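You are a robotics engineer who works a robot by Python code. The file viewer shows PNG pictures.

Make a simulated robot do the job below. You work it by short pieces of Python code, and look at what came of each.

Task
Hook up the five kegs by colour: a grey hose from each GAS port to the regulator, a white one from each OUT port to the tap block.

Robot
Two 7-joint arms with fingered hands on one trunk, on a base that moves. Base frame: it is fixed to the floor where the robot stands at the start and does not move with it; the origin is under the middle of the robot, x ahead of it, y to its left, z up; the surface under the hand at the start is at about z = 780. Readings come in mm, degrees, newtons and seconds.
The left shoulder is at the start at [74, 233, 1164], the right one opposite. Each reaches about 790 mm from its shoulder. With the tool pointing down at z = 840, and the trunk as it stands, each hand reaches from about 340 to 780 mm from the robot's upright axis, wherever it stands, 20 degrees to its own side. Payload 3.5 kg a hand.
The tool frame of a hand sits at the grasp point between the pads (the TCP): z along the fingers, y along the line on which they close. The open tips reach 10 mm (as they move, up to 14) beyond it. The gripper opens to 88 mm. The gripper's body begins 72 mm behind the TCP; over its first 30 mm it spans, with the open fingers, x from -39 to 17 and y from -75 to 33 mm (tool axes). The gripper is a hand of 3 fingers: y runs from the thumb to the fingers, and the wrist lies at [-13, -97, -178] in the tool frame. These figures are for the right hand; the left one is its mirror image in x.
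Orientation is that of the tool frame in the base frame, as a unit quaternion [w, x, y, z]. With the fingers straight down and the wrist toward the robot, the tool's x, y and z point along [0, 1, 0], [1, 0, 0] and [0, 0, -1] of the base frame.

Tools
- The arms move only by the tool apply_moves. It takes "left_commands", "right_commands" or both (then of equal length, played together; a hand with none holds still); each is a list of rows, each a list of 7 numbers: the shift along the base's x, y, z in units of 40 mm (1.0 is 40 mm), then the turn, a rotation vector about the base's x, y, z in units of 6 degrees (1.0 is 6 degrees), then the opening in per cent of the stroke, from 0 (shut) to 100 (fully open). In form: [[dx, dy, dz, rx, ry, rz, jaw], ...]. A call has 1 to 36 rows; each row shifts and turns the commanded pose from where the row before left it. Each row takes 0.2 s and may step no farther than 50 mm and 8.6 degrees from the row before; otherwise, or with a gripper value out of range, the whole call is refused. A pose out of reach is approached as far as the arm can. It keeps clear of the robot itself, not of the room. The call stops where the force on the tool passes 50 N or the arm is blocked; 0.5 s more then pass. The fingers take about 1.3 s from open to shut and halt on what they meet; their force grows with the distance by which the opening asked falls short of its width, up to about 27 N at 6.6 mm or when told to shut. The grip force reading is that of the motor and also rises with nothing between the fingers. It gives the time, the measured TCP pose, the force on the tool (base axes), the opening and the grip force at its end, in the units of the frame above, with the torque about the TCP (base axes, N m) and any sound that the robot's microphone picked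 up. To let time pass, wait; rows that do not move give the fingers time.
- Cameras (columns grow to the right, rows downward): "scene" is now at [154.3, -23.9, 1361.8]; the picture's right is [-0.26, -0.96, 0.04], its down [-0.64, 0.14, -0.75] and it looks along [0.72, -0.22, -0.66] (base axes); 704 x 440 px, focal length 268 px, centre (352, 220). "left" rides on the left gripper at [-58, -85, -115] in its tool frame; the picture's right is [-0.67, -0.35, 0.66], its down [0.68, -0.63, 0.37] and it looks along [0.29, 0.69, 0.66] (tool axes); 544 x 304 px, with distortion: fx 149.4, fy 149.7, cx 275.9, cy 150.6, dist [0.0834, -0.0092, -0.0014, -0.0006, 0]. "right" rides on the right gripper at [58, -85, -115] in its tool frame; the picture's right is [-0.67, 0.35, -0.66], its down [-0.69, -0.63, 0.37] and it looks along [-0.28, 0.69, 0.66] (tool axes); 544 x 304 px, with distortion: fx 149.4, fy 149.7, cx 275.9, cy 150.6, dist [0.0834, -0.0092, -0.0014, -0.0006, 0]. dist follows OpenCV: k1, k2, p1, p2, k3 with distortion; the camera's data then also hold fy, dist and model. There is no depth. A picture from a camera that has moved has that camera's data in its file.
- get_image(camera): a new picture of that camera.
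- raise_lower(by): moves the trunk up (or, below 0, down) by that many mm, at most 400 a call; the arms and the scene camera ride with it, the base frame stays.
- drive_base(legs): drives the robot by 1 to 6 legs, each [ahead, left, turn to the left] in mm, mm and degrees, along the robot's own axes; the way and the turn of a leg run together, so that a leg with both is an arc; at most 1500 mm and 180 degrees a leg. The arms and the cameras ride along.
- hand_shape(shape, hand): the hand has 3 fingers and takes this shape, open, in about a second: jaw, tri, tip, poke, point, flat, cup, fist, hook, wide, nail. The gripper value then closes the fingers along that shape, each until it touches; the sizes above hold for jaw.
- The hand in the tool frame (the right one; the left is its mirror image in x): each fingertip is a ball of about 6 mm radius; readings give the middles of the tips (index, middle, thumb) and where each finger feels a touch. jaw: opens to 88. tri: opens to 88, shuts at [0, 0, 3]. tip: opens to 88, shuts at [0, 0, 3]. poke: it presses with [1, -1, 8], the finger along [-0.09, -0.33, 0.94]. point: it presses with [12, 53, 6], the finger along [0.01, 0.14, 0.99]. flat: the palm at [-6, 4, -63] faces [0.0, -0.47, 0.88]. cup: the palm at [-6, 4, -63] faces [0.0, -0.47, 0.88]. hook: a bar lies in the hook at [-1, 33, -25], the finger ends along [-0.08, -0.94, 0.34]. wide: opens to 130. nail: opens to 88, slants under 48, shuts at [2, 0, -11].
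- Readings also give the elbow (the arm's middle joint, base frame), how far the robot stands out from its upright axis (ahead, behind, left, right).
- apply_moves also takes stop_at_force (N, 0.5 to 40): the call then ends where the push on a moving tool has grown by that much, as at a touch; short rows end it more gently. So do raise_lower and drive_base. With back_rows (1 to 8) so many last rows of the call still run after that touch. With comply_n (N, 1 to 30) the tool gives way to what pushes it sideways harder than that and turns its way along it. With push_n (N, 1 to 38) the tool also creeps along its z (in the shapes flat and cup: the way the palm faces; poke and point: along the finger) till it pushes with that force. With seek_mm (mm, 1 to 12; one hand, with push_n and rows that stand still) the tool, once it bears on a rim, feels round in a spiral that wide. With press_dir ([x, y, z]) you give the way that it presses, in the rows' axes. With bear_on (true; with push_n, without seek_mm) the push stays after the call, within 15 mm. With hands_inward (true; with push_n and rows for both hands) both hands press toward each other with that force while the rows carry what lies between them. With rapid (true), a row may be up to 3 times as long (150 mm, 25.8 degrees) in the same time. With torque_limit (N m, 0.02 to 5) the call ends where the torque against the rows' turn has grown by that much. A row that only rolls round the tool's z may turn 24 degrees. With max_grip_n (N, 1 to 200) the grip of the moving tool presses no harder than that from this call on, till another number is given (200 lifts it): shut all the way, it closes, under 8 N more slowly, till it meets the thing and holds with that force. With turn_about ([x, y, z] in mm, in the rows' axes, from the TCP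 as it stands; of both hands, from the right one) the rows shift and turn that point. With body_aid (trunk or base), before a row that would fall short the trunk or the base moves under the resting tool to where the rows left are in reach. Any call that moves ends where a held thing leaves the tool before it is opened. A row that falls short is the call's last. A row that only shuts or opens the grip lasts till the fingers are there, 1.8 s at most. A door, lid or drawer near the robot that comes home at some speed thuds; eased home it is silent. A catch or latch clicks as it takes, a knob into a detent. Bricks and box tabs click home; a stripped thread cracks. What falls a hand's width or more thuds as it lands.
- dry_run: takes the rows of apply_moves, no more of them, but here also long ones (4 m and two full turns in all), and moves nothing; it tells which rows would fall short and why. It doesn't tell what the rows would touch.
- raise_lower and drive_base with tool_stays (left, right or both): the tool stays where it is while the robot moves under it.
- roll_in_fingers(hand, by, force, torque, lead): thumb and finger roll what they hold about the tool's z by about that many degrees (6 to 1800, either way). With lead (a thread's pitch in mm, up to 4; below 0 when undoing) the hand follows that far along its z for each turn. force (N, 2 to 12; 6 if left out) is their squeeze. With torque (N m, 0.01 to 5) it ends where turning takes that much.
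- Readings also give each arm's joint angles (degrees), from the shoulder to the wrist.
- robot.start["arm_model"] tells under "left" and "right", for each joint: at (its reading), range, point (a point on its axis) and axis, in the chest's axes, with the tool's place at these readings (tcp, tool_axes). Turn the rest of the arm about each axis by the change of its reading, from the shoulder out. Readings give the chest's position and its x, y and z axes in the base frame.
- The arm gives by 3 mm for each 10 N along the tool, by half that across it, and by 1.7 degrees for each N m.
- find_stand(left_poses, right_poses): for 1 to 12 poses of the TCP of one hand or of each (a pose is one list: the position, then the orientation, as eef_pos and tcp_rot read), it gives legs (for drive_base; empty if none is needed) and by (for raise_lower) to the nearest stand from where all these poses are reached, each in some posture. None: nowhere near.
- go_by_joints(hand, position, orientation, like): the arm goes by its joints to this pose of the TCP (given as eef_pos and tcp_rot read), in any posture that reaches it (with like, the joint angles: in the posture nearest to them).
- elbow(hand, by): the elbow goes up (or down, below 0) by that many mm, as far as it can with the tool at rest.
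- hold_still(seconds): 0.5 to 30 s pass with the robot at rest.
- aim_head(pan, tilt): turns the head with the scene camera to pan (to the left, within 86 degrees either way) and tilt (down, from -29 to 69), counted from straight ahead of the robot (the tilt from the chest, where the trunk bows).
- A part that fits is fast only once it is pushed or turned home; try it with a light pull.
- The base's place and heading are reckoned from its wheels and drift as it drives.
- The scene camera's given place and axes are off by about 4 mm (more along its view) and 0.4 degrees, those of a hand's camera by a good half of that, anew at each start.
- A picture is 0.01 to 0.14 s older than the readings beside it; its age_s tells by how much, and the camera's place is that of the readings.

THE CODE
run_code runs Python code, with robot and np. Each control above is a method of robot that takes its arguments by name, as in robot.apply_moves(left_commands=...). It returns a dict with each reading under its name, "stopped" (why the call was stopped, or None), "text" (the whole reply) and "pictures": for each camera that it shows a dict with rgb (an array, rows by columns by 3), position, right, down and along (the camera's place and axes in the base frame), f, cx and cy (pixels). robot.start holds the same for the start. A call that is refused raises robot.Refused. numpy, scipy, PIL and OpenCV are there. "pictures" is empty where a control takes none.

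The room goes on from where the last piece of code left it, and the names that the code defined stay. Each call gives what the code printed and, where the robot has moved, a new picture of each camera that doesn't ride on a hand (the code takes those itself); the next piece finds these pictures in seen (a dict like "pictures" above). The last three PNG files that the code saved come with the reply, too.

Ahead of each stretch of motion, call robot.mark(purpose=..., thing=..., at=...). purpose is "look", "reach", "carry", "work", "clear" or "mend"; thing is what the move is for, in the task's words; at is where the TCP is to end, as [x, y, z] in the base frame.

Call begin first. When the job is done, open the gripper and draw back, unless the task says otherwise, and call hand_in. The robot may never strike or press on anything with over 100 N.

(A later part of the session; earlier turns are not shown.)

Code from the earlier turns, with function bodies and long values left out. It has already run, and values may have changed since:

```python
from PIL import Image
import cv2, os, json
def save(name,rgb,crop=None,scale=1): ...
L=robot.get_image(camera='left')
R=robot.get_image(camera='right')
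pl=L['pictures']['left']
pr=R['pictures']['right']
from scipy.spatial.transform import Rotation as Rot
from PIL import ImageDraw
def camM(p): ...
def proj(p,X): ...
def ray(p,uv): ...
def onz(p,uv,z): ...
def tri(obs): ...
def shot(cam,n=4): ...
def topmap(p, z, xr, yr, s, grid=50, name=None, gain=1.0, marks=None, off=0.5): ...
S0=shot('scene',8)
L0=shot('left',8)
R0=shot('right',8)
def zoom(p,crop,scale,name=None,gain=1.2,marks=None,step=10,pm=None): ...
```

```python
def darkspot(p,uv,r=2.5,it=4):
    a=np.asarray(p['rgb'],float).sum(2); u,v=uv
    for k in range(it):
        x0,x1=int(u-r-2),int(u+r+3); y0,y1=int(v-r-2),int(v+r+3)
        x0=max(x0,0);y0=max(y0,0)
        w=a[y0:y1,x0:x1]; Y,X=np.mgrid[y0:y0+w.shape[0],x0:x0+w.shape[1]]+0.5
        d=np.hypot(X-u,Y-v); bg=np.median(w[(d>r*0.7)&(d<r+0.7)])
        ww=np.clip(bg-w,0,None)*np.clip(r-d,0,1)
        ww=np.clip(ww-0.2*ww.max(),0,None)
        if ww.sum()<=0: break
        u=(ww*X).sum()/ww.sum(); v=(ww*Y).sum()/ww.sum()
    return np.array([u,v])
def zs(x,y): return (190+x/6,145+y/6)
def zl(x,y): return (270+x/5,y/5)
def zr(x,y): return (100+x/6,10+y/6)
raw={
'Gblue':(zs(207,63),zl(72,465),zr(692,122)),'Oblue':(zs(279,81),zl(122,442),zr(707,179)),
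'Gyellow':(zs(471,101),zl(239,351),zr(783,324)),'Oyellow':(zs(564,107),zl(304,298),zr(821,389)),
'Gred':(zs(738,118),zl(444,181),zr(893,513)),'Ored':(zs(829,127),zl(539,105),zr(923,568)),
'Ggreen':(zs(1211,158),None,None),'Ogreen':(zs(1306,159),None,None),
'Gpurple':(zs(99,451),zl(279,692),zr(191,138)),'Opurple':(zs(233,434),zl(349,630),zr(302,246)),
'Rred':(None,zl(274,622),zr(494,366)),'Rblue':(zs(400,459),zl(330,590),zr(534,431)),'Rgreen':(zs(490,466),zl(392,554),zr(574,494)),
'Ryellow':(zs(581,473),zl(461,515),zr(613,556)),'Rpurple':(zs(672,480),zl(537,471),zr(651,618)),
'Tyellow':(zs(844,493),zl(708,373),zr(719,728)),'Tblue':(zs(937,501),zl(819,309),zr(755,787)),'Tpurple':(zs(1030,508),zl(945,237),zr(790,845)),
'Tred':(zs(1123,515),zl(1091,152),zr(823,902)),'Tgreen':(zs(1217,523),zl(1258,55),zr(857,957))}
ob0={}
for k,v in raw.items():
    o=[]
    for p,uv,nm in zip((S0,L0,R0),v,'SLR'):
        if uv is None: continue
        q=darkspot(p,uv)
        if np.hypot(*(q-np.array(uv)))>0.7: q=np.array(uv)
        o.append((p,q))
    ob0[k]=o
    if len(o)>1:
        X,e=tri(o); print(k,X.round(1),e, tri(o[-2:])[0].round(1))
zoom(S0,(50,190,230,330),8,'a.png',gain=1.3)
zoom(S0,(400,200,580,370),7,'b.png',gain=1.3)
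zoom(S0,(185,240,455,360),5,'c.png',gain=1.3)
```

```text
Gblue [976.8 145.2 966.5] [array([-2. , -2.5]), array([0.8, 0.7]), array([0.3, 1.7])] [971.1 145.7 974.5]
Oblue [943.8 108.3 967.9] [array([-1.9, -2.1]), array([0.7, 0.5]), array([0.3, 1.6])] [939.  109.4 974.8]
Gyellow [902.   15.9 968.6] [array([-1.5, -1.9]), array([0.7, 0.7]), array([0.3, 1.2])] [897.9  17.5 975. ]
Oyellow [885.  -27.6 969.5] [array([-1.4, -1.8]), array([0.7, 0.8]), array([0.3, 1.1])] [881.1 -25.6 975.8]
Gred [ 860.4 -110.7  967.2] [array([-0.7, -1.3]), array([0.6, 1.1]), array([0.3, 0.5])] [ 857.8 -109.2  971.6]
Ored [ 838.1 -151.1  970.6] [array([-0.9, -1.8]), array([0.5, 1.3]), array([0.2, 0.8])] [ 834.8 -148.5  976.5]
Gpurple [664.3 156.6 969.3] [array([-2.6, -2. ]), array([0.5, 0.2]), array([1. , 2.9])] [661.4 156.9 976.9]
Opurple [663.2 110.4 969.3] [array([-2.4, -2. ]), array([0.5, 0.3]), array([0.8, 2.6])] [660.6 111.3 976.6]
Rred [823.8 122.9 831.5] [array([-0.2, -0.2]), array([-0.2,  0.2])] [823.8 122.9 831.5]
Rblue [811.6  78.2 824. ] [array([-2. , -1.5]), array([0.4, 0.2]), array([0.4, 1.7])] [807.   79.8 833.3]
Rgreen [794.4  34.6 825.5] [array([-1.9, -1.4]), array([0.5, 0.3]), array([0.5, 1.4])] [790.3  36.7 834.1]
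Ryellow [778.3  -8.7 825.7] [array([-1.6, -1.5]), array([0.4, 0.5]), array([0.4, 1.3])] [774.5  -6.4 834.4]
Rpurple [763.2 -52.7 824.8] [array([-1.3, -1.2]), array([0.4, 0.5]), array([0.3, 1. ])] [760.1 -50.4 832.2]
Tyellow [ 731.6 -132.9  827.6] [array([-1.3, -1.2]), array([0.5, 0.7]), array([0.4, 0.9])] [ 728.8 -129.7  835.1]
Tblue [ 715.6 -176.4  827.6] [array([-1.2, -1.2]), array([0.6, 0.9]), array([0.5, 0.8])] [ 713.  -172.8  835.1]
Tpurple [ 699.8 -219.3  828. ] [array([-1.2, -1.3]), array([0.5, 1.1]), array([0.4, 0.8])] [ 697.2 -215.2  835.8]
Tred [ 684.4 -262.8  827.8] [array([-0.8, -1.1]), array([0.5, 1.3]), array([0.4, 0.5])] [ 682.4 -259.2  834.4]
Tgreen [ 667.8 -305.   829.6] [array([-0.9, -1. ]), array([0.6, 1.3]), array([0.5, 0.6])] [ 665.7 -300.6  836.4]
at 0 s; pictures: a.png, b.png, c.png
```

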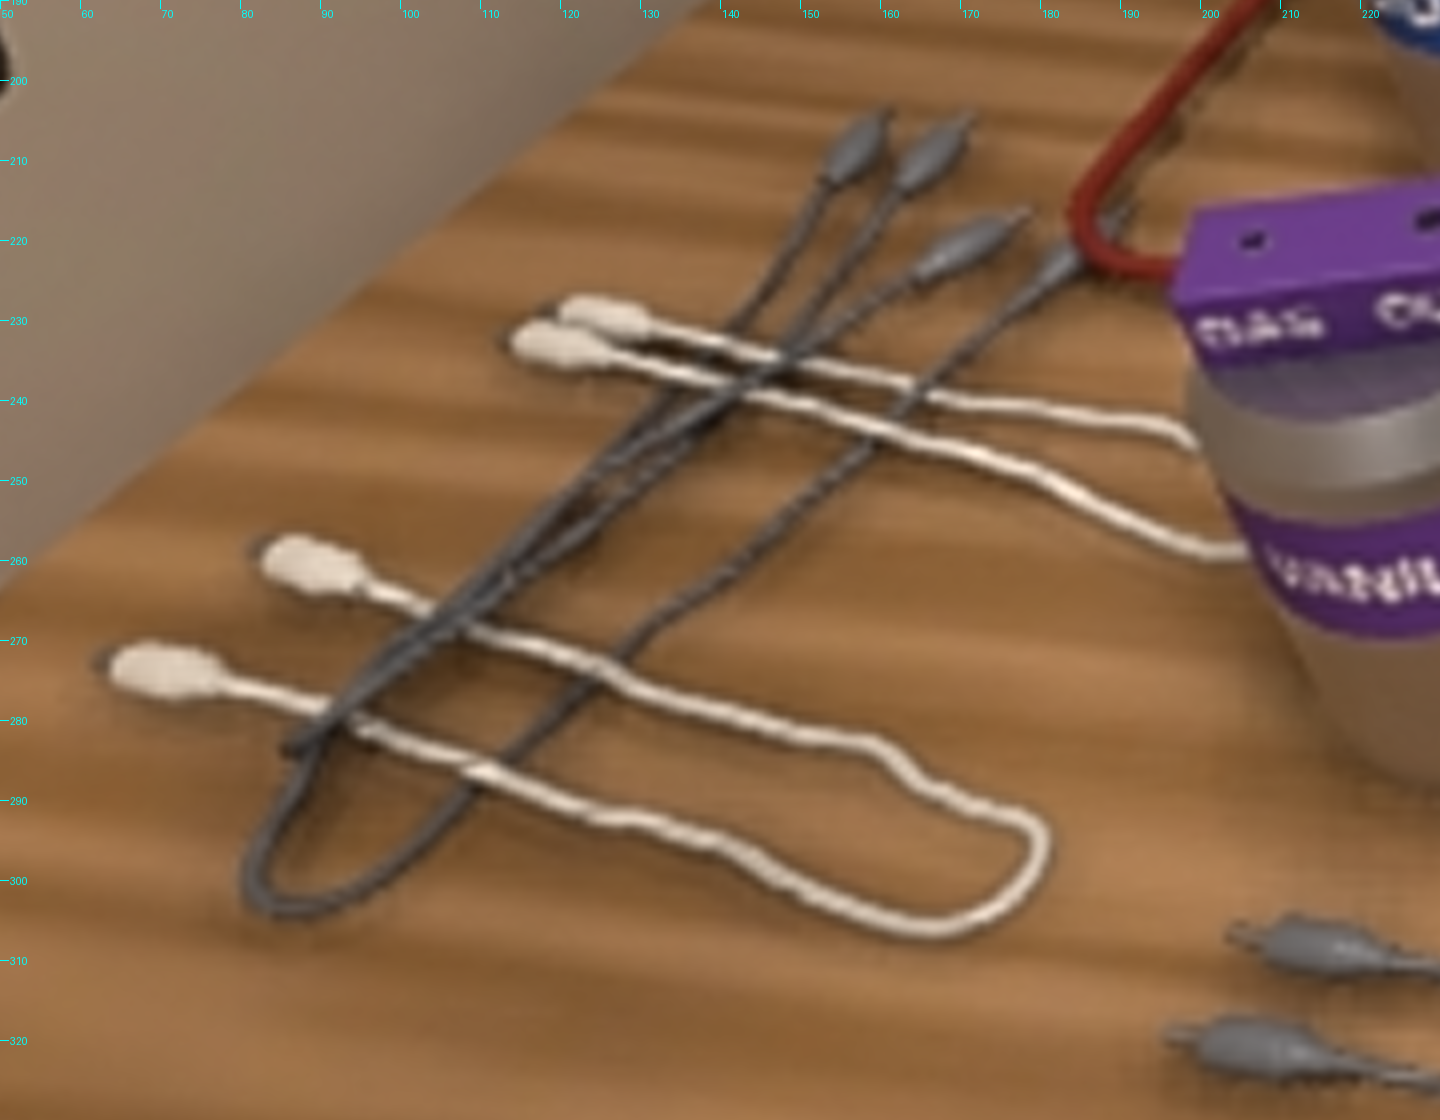

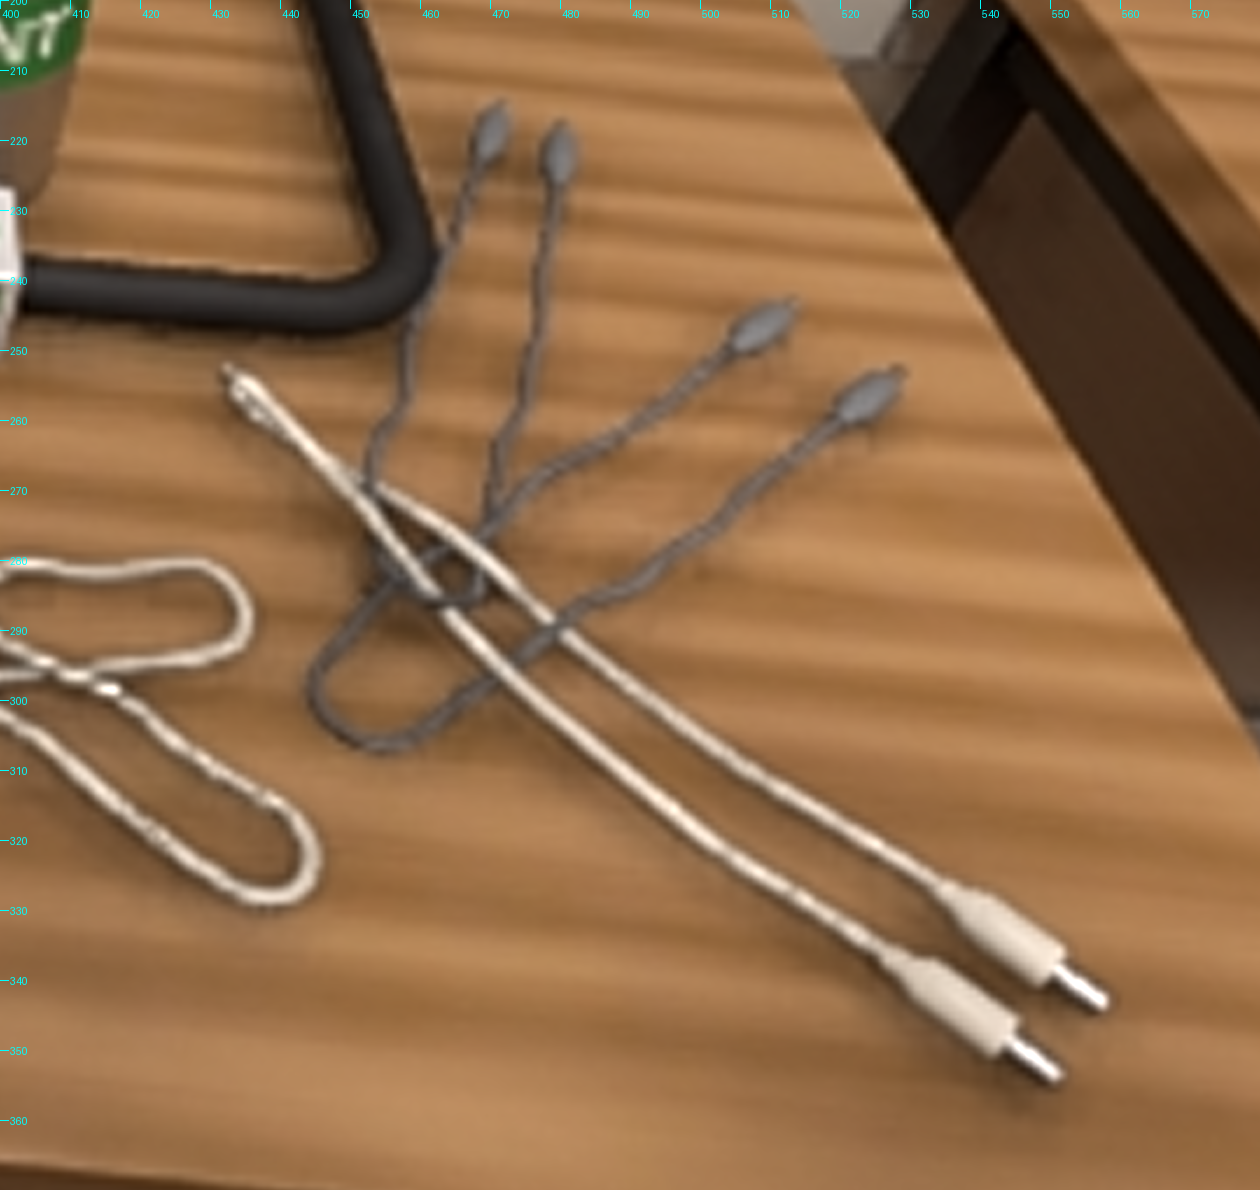

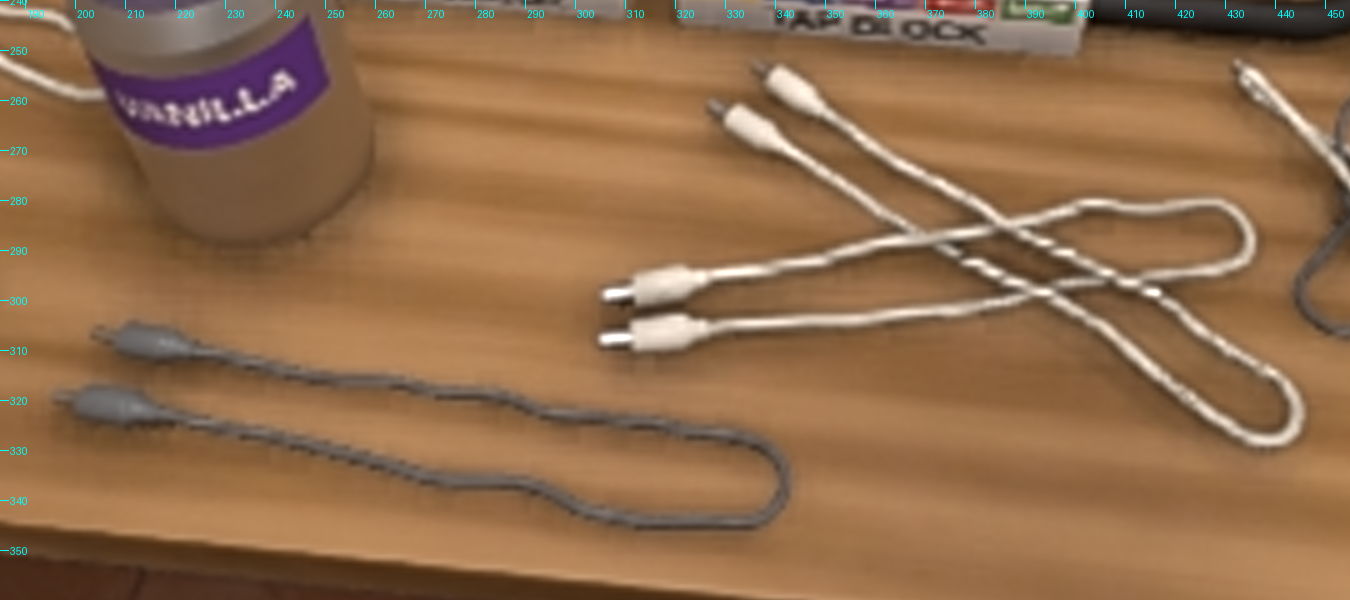

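```python
import time
print(os.cpu_count())
AM=robot.start['arm_model']
TH=np.radians(-20.2); EU=np.array([np.cos(TH),np.sin(TH),0]); EV=np.array([-np.sin(TH),np.cos(TH),0]); EZ=np.array([0,0,1.])
def T2B(u,v,z=0): return u*EU+v*EV+z*EZ
def B2T(X): X=np.asarray(X,float); return np.stack([X@EU,X@EV,X@EZ],-1)
def q2R(q): return Rot.from_quat([q[1],q[2],q[3],q[0]]).as_matrix()
def R2q(R): x,y,z,w=Rot.from_matrix(R).as_quat(); return [float(w),float(x),float(y),float(z)]
def rod(a,t):
    K=np.array([[0,-a[2],a[1]],[a[2],0,-a[0]],[-a[1],a[0],0]]); return np.eye(3)+np.sin(t)*K+(1-np.cos(t))*K@K
class Arm:
    def __init__(s,side):
        m=AM[side]; s.side=side; s.q0=np.array(m['at']); s.rng=np.array(m['range']); s.P=np.array(m['point']); s.A=np.array(m['axis']); s.A/=np.linalg.norm(s.A,axis=1)[:,None]
        s.tcp=np.array(m['tcp']); u,_,vt=np.linalg.svd(np.array(m['tool_axes']).T); s.R0=u@vt
    def fk(s,q,full=False):
        R=np.eye(3); t=np.zeros(3); Ps=[]; As=[]
        for i in range(7):
            Ps.append(R@s.P[i]+t); As.append(R@s.A[i])
            Ri=rod(s.A[i],np.radians(q[i]-s.q0[i])); t=R@(s.P[i]-Ri@s.P[i])+t; R=R@Ri
        p=R@s.tcp+t; Rt=R@s.R0
        return (p,Rt,np.array(Ps),np.array(As)) if full else (p,Rt)
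    def ik(s,p,R,q,it=60,margin=4):
        q=np.array(q,float); lo=s.rng[:,0]+margin; hi=s.rng[:,1]-margin
        for k in range(it):
            pc,Rc,Ps,As=s.fk(q,True)
            e=np.r_[(p-pc)/200,Rot.from_matrix(R@Rc.T).as_rotvec()]
            if np.abs(e).max()<1e-3: return q,0.
            J=np.vstack([np.cross(As,pc-Ps).T/200,As.T]); w=np.ones(7)
            for _ in range(3):
                Jw=J*w; dq=w*(Jw.T@np.linalg.solve(Jw@Jw.T+2e-3*np.eye(6),e))
                blk=((q<=lo+1e-6)&(dq<0))|((q>=hi-1e-6)&(dq>0))
                if not blk.any(): break
                w[blk]=0
            dq=np.degrees(dq); dq*=min(1,20/max(np.abs(dq).max(),1e-9)); q=np.clip(q+dq,lo,hi)
        return q,float(np.abs(e).max())
ARM={k:Arm(k) for k in('left','right')}
st=robot.start
def chest_of(r): return np.array(r['chest position'],float),np.array(r['chest axes'],float).T
C0,CR0=chest_of(st)
def chest_at(u,v,hd,dz=0):
    Rz=rod(EZ,TH+np.radians(hd)); return T2B(u,v,dz)+Rz@(C0-np.array([-3,-1,0.])),Rz@CR0
def az(a): a=np.radians(a); return np.cos(a)*EU+np.sin(a)*EV
SG={'right':1,'left':-1}
def pin_tool(h,beta,s=1): b=np.radians(beta); return np.array([SG[h]*s*np.sin(b),0,np.cos(b)])
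def R_pick(h,phi,beta=45,s=1):
    p=az(phi); b=np.radians(beta); z=np.cos(b)*p-np.sin(b)*EZ; x=SG[h]*s*(np.sin(b)*p+np.cos(b)*EZ); return np.stack([x,np.cross(z,x),z],1)
def R_ins(h,psi,beta=45,s=1):
    f=az(psi); b=np.radians(beta); z=-np.cos(b)*EZ+np.sin(b)*f; x=SG[h]*s*(-np.sin(b)*EZ-np.cos(b)*f); return np.stack([x,np.cross(z,x),z],1)
rs=np.random.RandomState(0)
def sols(h,p,R,ch,n=10):
    a=ARM[h]; C,CR=ch; pl_=CR.T@(p-C); Rl=CR.T@R; out=[]
    for k in range(n):
        q=np.r_[rs.uniform(20,110),rs.uniform(10,80),rs.uniform(-60,30),rs.uniform(40,110),rs.uniform(-150,150,3)]
        q,e=a.ik(pl_,Rl,q,40)
        if e==0: out.append(q)
    return out
t0=time.time()
ch=chest_at(110,150,0)
np.set_printoptions(suppress=True,linewidth=160,precision=1)
for h in('right','left'):
  for nm,p,R in (('pickG1',T2B(466,369,787),R_pick(h,90)),('pickW1',T2B(522,126,787),R_pick(h,110)),('insRp0',T2B(731,215,845),R_ins(h,0)),('insRp45',T2B(731,215,845),R_ins(h,45)),('insRp-45',T2B(731,215,845),R_ins(h,-45))):
    ss=sols(h,p,R,ch,8); print(h,nm,len(ss))
    for q in ss[:5]: print('    ',q.round(0))
print(time.time()-t0)
```

```text
2
right pickG1 6
     [  6. -18. -46.  92.  -2. -56.  77.]
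     [  9. -16. -48.  92.  -2. -57.  82.]
     [ 27.  -4. -61.  93.   3. -65. 111.]
     [  91.   -0. -114.   93.   26.  -72. -165.]
     [ 12. -14. -50.  92.  -1. -59.  87.]
right pickW1 8
     [  53.   53.  -80.  109. -160.   19.  -90.]
     [  19.   29.  -32.  108. -141.   56. -164.]
     [  9.  -2.  -6. 107.  68. -88.  31.]
     [  9. -13.   3. 107.  66. -98.  25.]
     [ 68.  53. -99. 109. 160.  17. -40.]
right insRp0 6
     [ 80.  26. -84.  73.  45. -27.  -3.]
     [ 45. -13.  -4.  72.  37. -67. -69.]
     [ 69.  23. -67.  73.  50. -36. -20.]
     [ 105.   19. -126.   73.  160.   18. -100.]
     [ 45. -19.   4.  72.  34. -69. -75.]
right insRp45 7
     [  90.   15. -111.   34. -159.  -60. -142.]
     [ 72.  11. -42.  34. -96.  75.  21.]
     [ 75. -14.  54.  34. 160. 104.  -5.]
     [ 80.  16. -73.  34. -59.  65.  18.]
     [ 78.  15. -68.  34. -66.  66.  19.]
right insRp-45 6
     [ 58.  -6. -39.  61.   6. -78.  22.]
     [ 67.   2. -56.  62.  21. -80.  36.]
     [ 80.   8. -79.  62.  37. -78.  52.]
     [ 51. -19. -17.  61. 126.  69. 146.]
     [ 52. -15. -22.  61. 130.  72. 148.]
left pickG1 2
     [  70.   32.  -89.   83. -151.  154.   21.]
     [  72.   32.  -91.   83.  158. -149.  -33.]
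left pickW1 0
left insRp0 4
     [  62.   42.  -63.   86. -133.   32.  127.]
     [ 72.  45. -80.  86.  55. -22. -21.]
     [ 48.  31. -39.  85.  65. -49. -50.]
     [  71.   45.  -78.   86. -135.   23.  145.]
left insRp45 7
     [ 59.  25. -58.  85.  27. -81.  35.]
     [ 64.  28. -64.  86.  30. -80.  41.]
     [ 38.  -8. -12.  84. 138.  72. 126.]
     [ 115.   14. -141.   85. -160.   51. -107.]
     [ 37. -19.  -0.  84. 134.  67. 116.]
left insRp-45 8
     [  79.  -11.   85.   48.   35. -131. -122.]
     [  59.   20.  -19.   48.  116.  -96. -110.]
     [  88.   34. -110.   48. -159.  -64. -149.]
     [  89.   34. -111.   48. -159.  -64. -149.]
     [ 78.  36. -84.  48. -45.  67.   9.]
0.9489102363586426
at 0 s; pictures: none, as the robot has not moved
```

```python
from scipy.optimize import least_squares
def tb(p,uv,z): return B2T(onz(p,uv,z)).round(0)
print('table corners',tb(S0,(163,169),780),tb(S0,(509,194),780),tb(S0,(628,388),780),tb(S0,(0,328),780),tb(S0,(0,304),780))
print('baseboard',tb(S0,(93,439),0),tb(S0,(153,365),0))
print('other table',tb(S0,(540,181),780),tb(S0,(698,380),780))
def topT(p,z,ur,vr,s,grid=50,name=None,gain=1.25,marks=None,lab=True):
    W=int((vr[1]-vr[0])*s); H=int((ur[1]-ur[0])*s)
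    vs=vr[1]-(np.arange(W)+.5)/s; us=ur[1]-(np.arange(H)+.5)/s
    V,U=np.meshgrid(vs,us); P=U.ravel()[:,None]*EU+V.ravel()[:,None]*EV+z*EZ
    uv=proj(p,P).astype(np.float32)-0.5
    a=cv2.remap(np.asarray(p['rgb'],np.float32),uv[:,0].reshape(H,W),uv[:,1].reshape(H,W),cv2.INTER_CUBIC)
    if name is None and not lab: return a
    im=Image.fromarray(np.clip(a*gain,0,255).astype(np.uint8)); d=ImageDraw.Draw(im,'RGBA')
    if grid:
        for x in np.arange(np.ceil(ur[0]/grid)*grid,ur[1],grid):
            v=(ur[1]-x)*s; d.line([(0,v),(W,v)],fill=(0,255,255,45)); d.text((2,v),'%d'%x,fill=(255,255,0,255))
        for y in np.arange(np.ceil(vr[0]/grid)*grid,vr[1],grid):
            u=(vr[1]-y)*s; d.line([(u,0),(u,H)],fill=(0,255,255,45)); d.text((u+2,2),'%d'%y,fill=(255,255,0,255))
    if marks is not None:
        for m in marks:
            u=(vr[1]-m[1])*s; v=(ur[1]-m[0])*s
            d.line([(u-5,v),(u+5,v)],fill=(255,0,255,255)); d.line([(u,v-5),(u,v+5)],fill=(255,0,255,255))
    if name: im.save(name)
    return im
topT(S0,783,(330,1100),(-600,900),1.0,name='a.png')
topT(L0,787,(440,700),(0,200),5,grid=10,name='b.png')
r=robot.dry_run(right_commands=[[0,0,-1,0,0,0,100]]*3); print(r)
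print(robot.find_stand(right_poses=[list(T2B(466,369,787))+R2q(R_pick('right',90))]))
```

```text
table corners [1036.  851.  780.] [1055. -524.  780.] [ 386. -523.  780.] [372. 788. 780.] [423. 847. 780.]
baseboard [ 299. 1002.    0.] [576. 946.   0.]
other table [1173. -692.  780.] [ 416. -682.  780.]
{'stopped': None, 'text': 'every row is in reach\nright fingertips at the last pose, as now bent (base frame): [[461.0, -213.0, 1134.0], [462.0, -227.0, 1133.0], [362.0, -218.0, 1135.0]]', 'every row is in reach': '', 'right fingertips at the last pose, as now bent (base frame)': [[461.0, -213.0, 1134.0], [462.0, -227.0, 1133.0], [362.0, -218.0, 1135.0]], 'pictures': {}}
{'stopped': None, 'text': 'legs: []\nby: -100.0', 'legs': [], 'by': -100.0, 'pictures': {}}
at 0 s; pictures: scene, a.png, b.png
```

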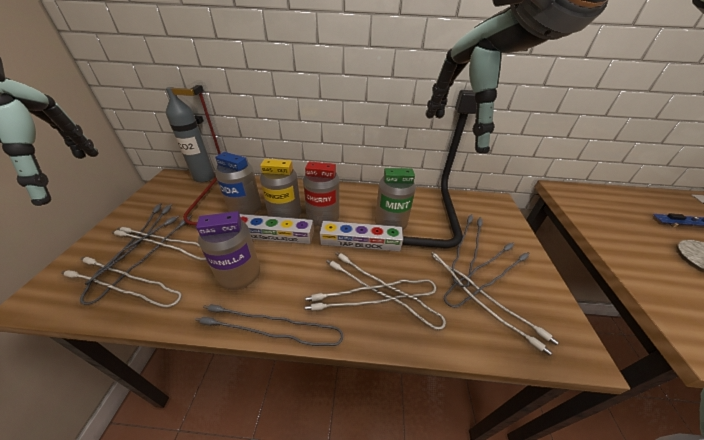

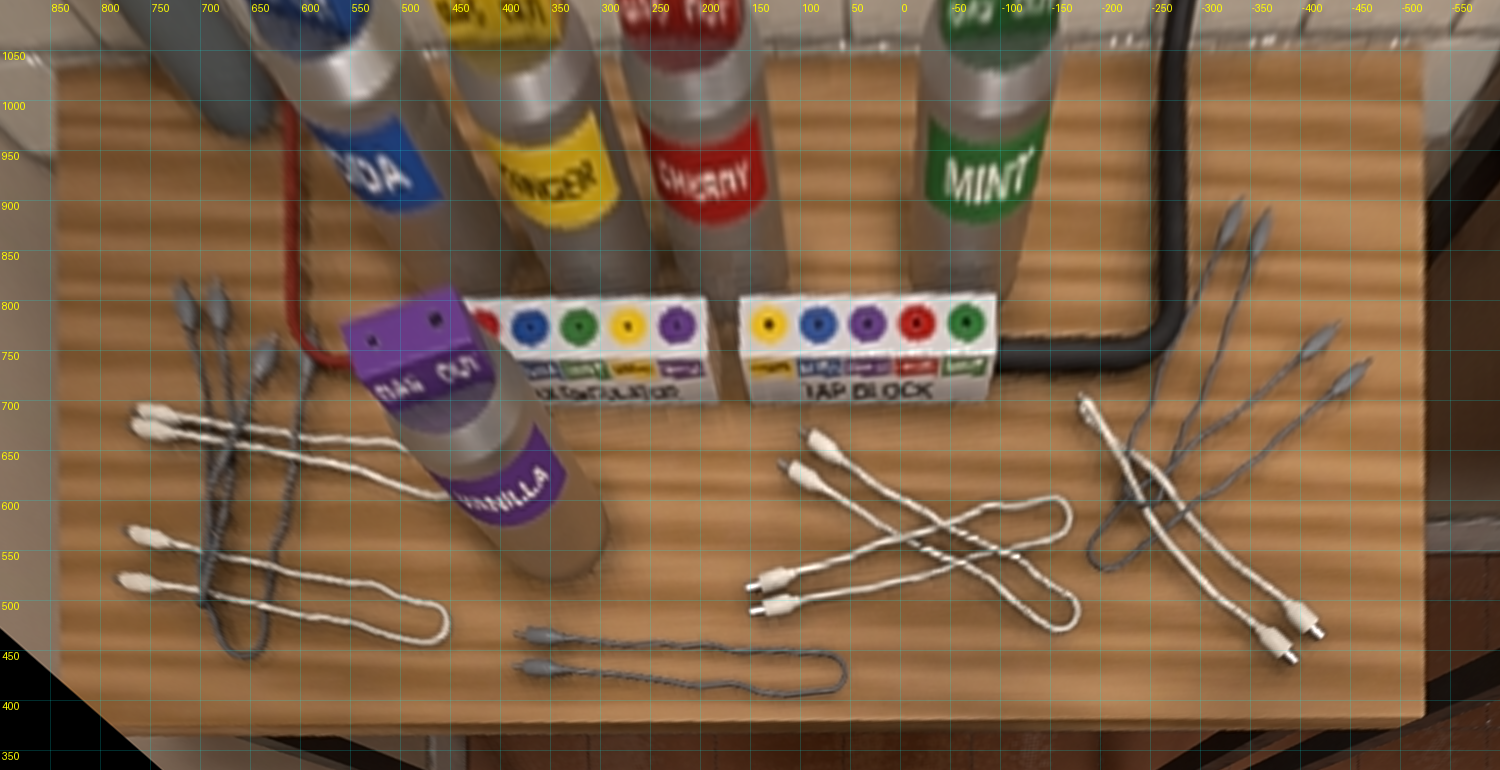

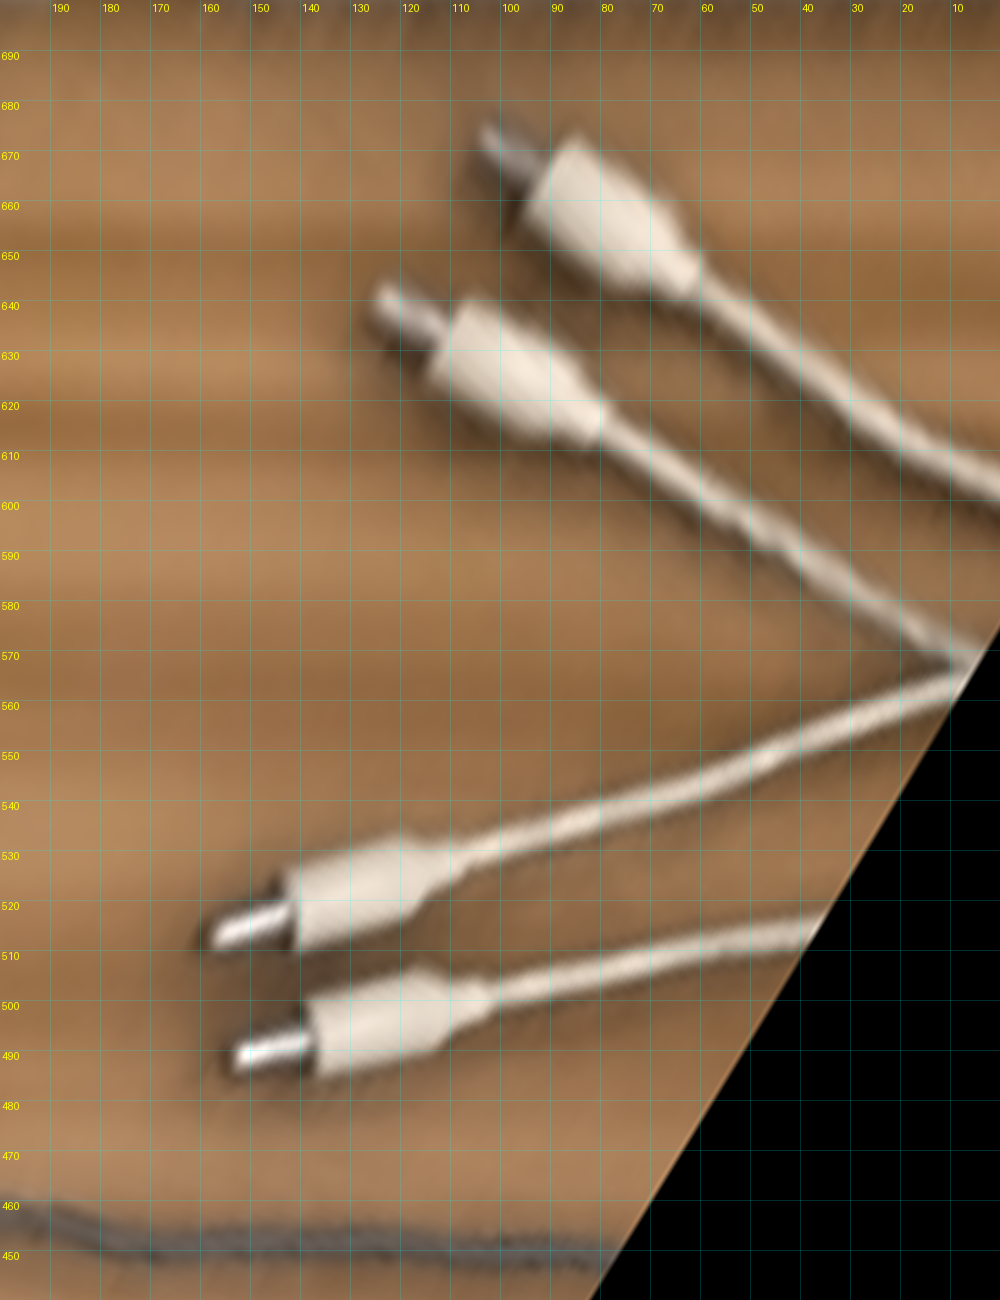

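```python
# wall corner
for uv in ((146,182),(100,100),(45,10)):
    d=B2T(ray(S0,uv)); o=B2T(S0['position']); print((o+d*(1060-o[0])/d[0]).round(0))
KEGS={'blue':(852,450),'yellow':(836,303),'red':(839,171),'green':(835,-43),'purple':(574,354)}
HS=np.array([[2,25,-20,8],[4,35,-45,10],[0,-25,-20,8],[0,-38,-45,12],[-5,-42,-70,16],[-11,5,-85,28],[-11,-45,-92,29],[-13,-62,-131,40],[-13,-97,-178,50],[58,-85,-115,27],[30,-75,-125,30]],float)
def hand_spheres(h,p,R):
    S=HS.copy(); S[:,0]*=SG[h]; return np.c_[p+S[:,:3]@R.T,S[:,3]]
EXTRA=[]  # vertical posts (u,v,r,top)
def sdist(S):
    T=B2T(S[:,:3]); r=S[:,3]; D={}
    def box(lo,hi):
        q=np.maximum(np.array(lo)-T,T-np.array(hi)); return np.linalg.norm(np.maximum(q,0),axis=1)+np.minimum(q.max(1),0)-r
    def cyl(u,v,rad,top):
        a=np.hypot(T[:,0]-u,T[:,1]-v)-rad; b=T[:,2]-top; return np.hypot(np.maximum(a,0),np.maximum(b,0))+np.minimum(np.maximum(a,b),0)-r
    D['table']=box((378,-525,740),(1060,852,780))
    D['wall']=1060-T[:,0]-r; D['lwall']=925-T[:,1]-r
    D['reg']=box((703,190,780),(758,425,831)); D['tap']=box((702,-78,780),(757,156,831))
    for k,(u,v) in KEGS.items(): D[k]=np.minimum(cyl(u,v,58,945),cyl(u,v,44,973))
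    D['co2']=cyl(1000,685,45,1120)
    D['bpipe']=np.minimum(box((715,-275,780),(745,-78,820)),box((715,-278,780),(1060,-245,820)))
    D['rpipe']=np.minimum(box((722,425,780),(738,600,812)),box((722,585,780),(1060,601,812)))
    for i,e in enumerate(EXTRA): D['post%d'%i]=cyl(*e)
    k=min(D,key=lambda k:D[k].min()); return float(D[k].min()),k,int(D[k].argmin())
def arm_spheres(h,q,ch):
    p,R,Ps,As=ARM[h].fk(q,True); C,CR=ch; p=C+CR@p; R=CR@R; Ps=C+Ps@CR.T
    S=[hand_spheres(h,p,R)]
    S.append(np.array([np.r_[Ps[5]+(Ps[3]-Ps[5])*t,52] for t in(.2,.4,.6,.8,1)]))
    S.append(np.array([np.r_[Ps[3]+(Ps[1]-Ps[3])*t,58] for t in(0,.3,.6)]))
    return np.vstack(S),Ps
def ik3(h,p,R,q,ch,it=40):
    a=ARM[h]; C,CR=ch; p=CR.T@(p-C); R=CR.T@R; q=np.array(q,float); idx=[0,1,3,4,5,6]
    for k in range(it):
        pc,Rc,Ps,As=a.fk(q,True); e=np.r_[(p-pc)/200,Rot.from_matrix(R@Rc.T).as_rotvec()]
        if np.abs(e).max()<1e-3:
            q[4:]=(q[4:]+180)%360-180; return q,True
        J=np.vstack([np.cross(As,pc-Ps).T/200,As.T])[:,idx]
        dq=np.degrees(np.linalg.solve(J.T@J+1e-3*np.eye(6),J.T@e)); dq*=min(1,25/np.abs(dq).max()); q[idx]+=dq; q[3]=max(q[3],3)
    return q,False
def margin(h,q): r=ARM[h].rng; return float(np.minimum(q-r[:,0],r[:,1]-q).min())
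def postures(h,p,R,ch,q3s=(-90,-70,-50,-30),show=True):
    out=[]
    for q3 in q3s:
        for sg in(1,-1):
            for tr in range(6):
                q,ok=ik3(h,p,R,[60,30,q3,80,rs.uniform(-180,180),sg*80,rs.uniform(-180,180)],ch)
                if ok and np.sign(q[5])==sg and -70<q[0]<175 and -40<q[1]<110:
                    S,Ps=arm_spheres(h,q,ch); d=sdist(S); out.append(q)
                    if show: print('   ',q.round(0),'m%d'%margin(h,q),'elbow',B2T(Ps[3]).round(0),'clear %d %s %d'%d)
                    break
    return out
ch=chest_at(110,330,0)
for nm,p,R in (('pickG1',T2B(466,365,787),R_pick('right',90)),('insRp0',T2B(731,215,845),R_ins('right',0)),('insRp-30',T2B(731,215,845),R_ins('right',-30)),('insGp',T2B(566,376,987),R_ins('right',-30))):
    print(nm); postures('right',p,R,ch)
```

```text
[1060.  981.  691.]
[1060.  985. 1030.]
[1060. 1002. 1278.]
pickG1
    [ 53.  40. -90. 121. 150.  65. -60.] m14 elbow [390. -46. 979.] clear 7 purple 1
    [ 53.  40. -90. 122.   5. -65. 155.] m16 elbow [390. -46. 979.] clear 7 purple 1
    [ 33.  37. -70. 121. 157.  61. -84.] m6 elbow [315. -52. 918.] clear 7 purple 1
    [ 33.  37. -70. 121.  10. -61. 129.] m22 elbow [315. -52. 918.] clear 7 purple 1
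    [  14.   25.  -50.  121.  166.   59. -115.] m-1 elbow [221. -13. 864.] clear 7 purple 1
    [ 14.  25. -50. 121.  17. -59.  97.] m23 elbow [221. -13. 864.] clear 7 purple 1
    [  -6.   -0.  -30.  119.  174.   64. -160.] m-9 elbow [116. 107. 846.] clear 7 purple 1
    [ -6.  -0. -30. 119.  28. -64.  55.] m22 elbow [116. 107. 846.] clear 7 purple 1
insRp0
    [  77.   53.  -90.   88. -130.   11.  153.] m19 elbow [ 437.  -68. 1109.] clear 18 reg 0
    [ 77.  53. -90.  88.  56. -11. -22.] m56 elbow [ 437.  -68. 1109.] clear 18 reg 0
    [  64.   51.  -70.   88. -121.   23.  125.] m43 elbow [ 417.  -76. 1059.] clear 18 reg 0
    [ 64.  51. -70.  88.  71. -23. -43.] m56 elbow [ 417.  -76. 1059.] clear 18 reg 0
    [  52.   44.  -50.   87. -126.   37.  108.] m38 elbow [ 395.  -66. 1004.] clear 18 reg 0
    [ 52.  44. -50.  87.  74. -37. -53.] m56 elbow [ 395.  -66. 1004.] clear 18 reg 0
    [  43.   33.  -30.   87. -136.   54.   92.] m27 elbow [371. -32. 948.] clear 18 reg 0
    [ 43.  33. -30.  87.  72. -54. -60.] m56 elbow [371. -32. 948.] clear 18 reg 0
insRp-30
    [  78.   46.  -90.   94. -179.   52. -163.] m-15 elbow [ 453.  -38. 1100.] clear 18 reg 0
    [ 78.  46. -90.  94.  28. -52.  45.] m49 elbow [ 453.  -37. 1100.] clear 18 reg 0
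    [  64.   44.  -70.   94. -179.   56.  177.] m-15 elbow [ 429.  -46. 1041.] clear 18 reg 0
    [ 64.  44. -70.  94.  31. -56.  27.] m50 elbow [ 429.  -46. 1041.] clear 18 reg 0
    [ 51.  36. -50.  93. 179.  61. 156.] m-14 elbow [398. -32. 978.] clear 18 reg 0
    [ 51.  36. -50.  93.  32. -61.   9.] m50 elbow [398. -32. 978.] clear 18 reg 0
    [ 40.  23. -30.  93. 174.  66. 132.] m-9 elbow [362.  14. 919.] clear 18 reg 0
    [ 40.  23. -30.  93.  30. -66. -11.] m45 elbow [362.  13. 919.] clear 18 reg 0
insGp
    [ 106.   30.  -90.  120. -175.  100. -162.] m-11 elbow [ 486.   86. 1211.] clear 19 purple 0
    [ 106.   30.  -90.  120.   66. -100.   79.] m23 elbow [ 486.   87. 1211.] clear 19 purple 0
    [ 83.  25. -70. 120. 164. 117. 168.] m0 elbow [ 482.   72. 1095.] clear 19 purple 0
    [  83.   25.  -70.  120.   63. -117.   66.] m24 elbow [ 482.   72. 1095.] clear 19 purple 0
    [ 59.  11. -50. 119. 137. 129. 131.] m25 elbow [425. 107. 969.] clear 19 purple 0
    [  59.   11.  -50.  119.   50. -129.   43.] m25 elbow [425. 107. 969.] clear 20 purple 0
    [ 26. -29. -30. 117. 113. 108.  91.] m-6 elbow [250. 260. 905.] clear 19 purple 0
    [  26.  -29.  -30.  117.    2. -108.  -20.] m-6 elbow [250. 260. 905.] clear 19 purple 0
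at 0 s; pictures: none, as the robot has not moved
```

```python
CUR=robot.start; LOG=[]
def upd(r):
    global CUR
    if 'right_eef_pos' in r: CUR=r
    return r
def base_T():
    x,y,hd=CUR['robot x, y, heading']; t=B2T([x,y,0]); return t[0],t[1],hd-np.degrees(TH)
def leg_to(u,v,hd,frm=None):
    u0,v0,h0=frm or base_T(); th=np.radians(hd-h0); c,s=np.cos(np.radians(h0)),np.sin(np.radians(h0))
    d=np.array([c*(u-u0)+s*(v-v0),-s*(u-u0)+c*(v-v0)])
    if abs(th)>1e-4: d=np.linalg.solve(np.array([[np.sin(th),-(1-np.cos(th))],[1-np.cos(th),np.sin(th)]])/th,d)
    return [float(d[0]),float(d[1]),float(hd-h0)]
lg=leg_to(110,310,0); print(lg)
robot.mark(purpose='reach',thing='grey hose plug',at=[float(x) for x in T2B(466,365,787)])
r=upd(robot.drive_base(legs=[lg])); print(r['text']); print(base_T())
r=upd(robot.aim_head(pan=0,tilt=42)); print(r['text'][-300:])
S1=shot('scene',6); L1=shot('left',6); R1=shot('right',6)
print({k:v for k,v in S1.items() if k!='rgb'})
save('a.png',S1['rgb'],None,2); save('b.png',L1['rgb'],None,2); save('c.png',R1['rgb'],None,2)
```

```text
[166.2970938452001, 288.91019324563996, -20.2]
t: 2.8
left_eef_pos: [740.4, 275.4, 1206.7]
left_tcp_rot: [-0.001, 0.821, 0.571, -0.001]
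left_force: [-0.3, -0.1, 0.2]
left_ft_torque: [-0.04, 0.0, -0.02]
left_grip_width: 87.9
left_grip_force: 0.1
left_shape: jaw
left_fingertips: [[-4.9, 49.1, 2.2], [8.6, 49.6, 3.1], [0.3, -50.7, 0.4]]
left_joint angles: [102.9, 75.6, -52.7, 109.7, 123.7, -115.7, 96.3]
left_elbow: [605.7, 578.2, 1263.7]
right_eef_pos: [521.3, -101.9, 1254.5]
right_tcp_rot: [-0.001, 0.82, 0.572, -0.001]
right_force: [-0.1, 0.0, -0.6]
right_ft_torque: [-0.04, 0.02, -0.02]
right_grip_width: 87.7
right_grip_force: 0.1
right_shape: jaw
right_fingertips: [[5.2, 49.0, 1.5], [-9.0, 49.9, 3.0], [-0.6, -51.0, 1.3]]
right_joint angles: [115.1, 83.8, -54.5, 116.5, -124.6, 122.5, -160.9]
right_elbow: [247.8, -264.8, 1299.5]
trunk travel left (down, up): [-225.0, 230.0]
robot x, y, heading: [211.4, 248.3, -20.4]
stands out: [554.0, 234.0, 518.0, 531.0]
chest position: [222.6, 241.7, 1148.0]
chest axes: [[0.9281, -0.3438, -0.143], [0.3473, 0.9377, -0.0001], [0.1341, -0.0495, 0.9897]]
head pan, tilt: [-15.4, 33.1]
(np.float64(112.65988220003398), np.float64(306.023856819488), np.float64(-0.1999999999999993))
4.8, 1299.5]
trunk travel left (down, up): [-225.0, 230.0]
robot x, y, heading: [211.3, 248.2, -20.4]
stands out: [553.0, 234.0, 518.0, 531.0]
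chest position: [222.1, 241.6, 1148.0]
chest axes: [[0.9281, -0.3438, -0.1426], [0.3474, 0.9377, 0.0], [0.1337, -0.0496, 0.9898]]
head pan, tilt: [0.0, 42.1]
{'position': array([ 348.6,  195. , 1348.5]), 'right': array([-0.3, -0.9, -0. ]), 'down': array([-0.7,  0.3, -0.6]), 'along': array([ 0.6, -0.2, -0.8]), 'f': 268.3, 'cx': 352.0, 'cy': 220.0, 'age_s': 0.026}
at 4 s; pictures: scene, a.png, b.png, c.png
```

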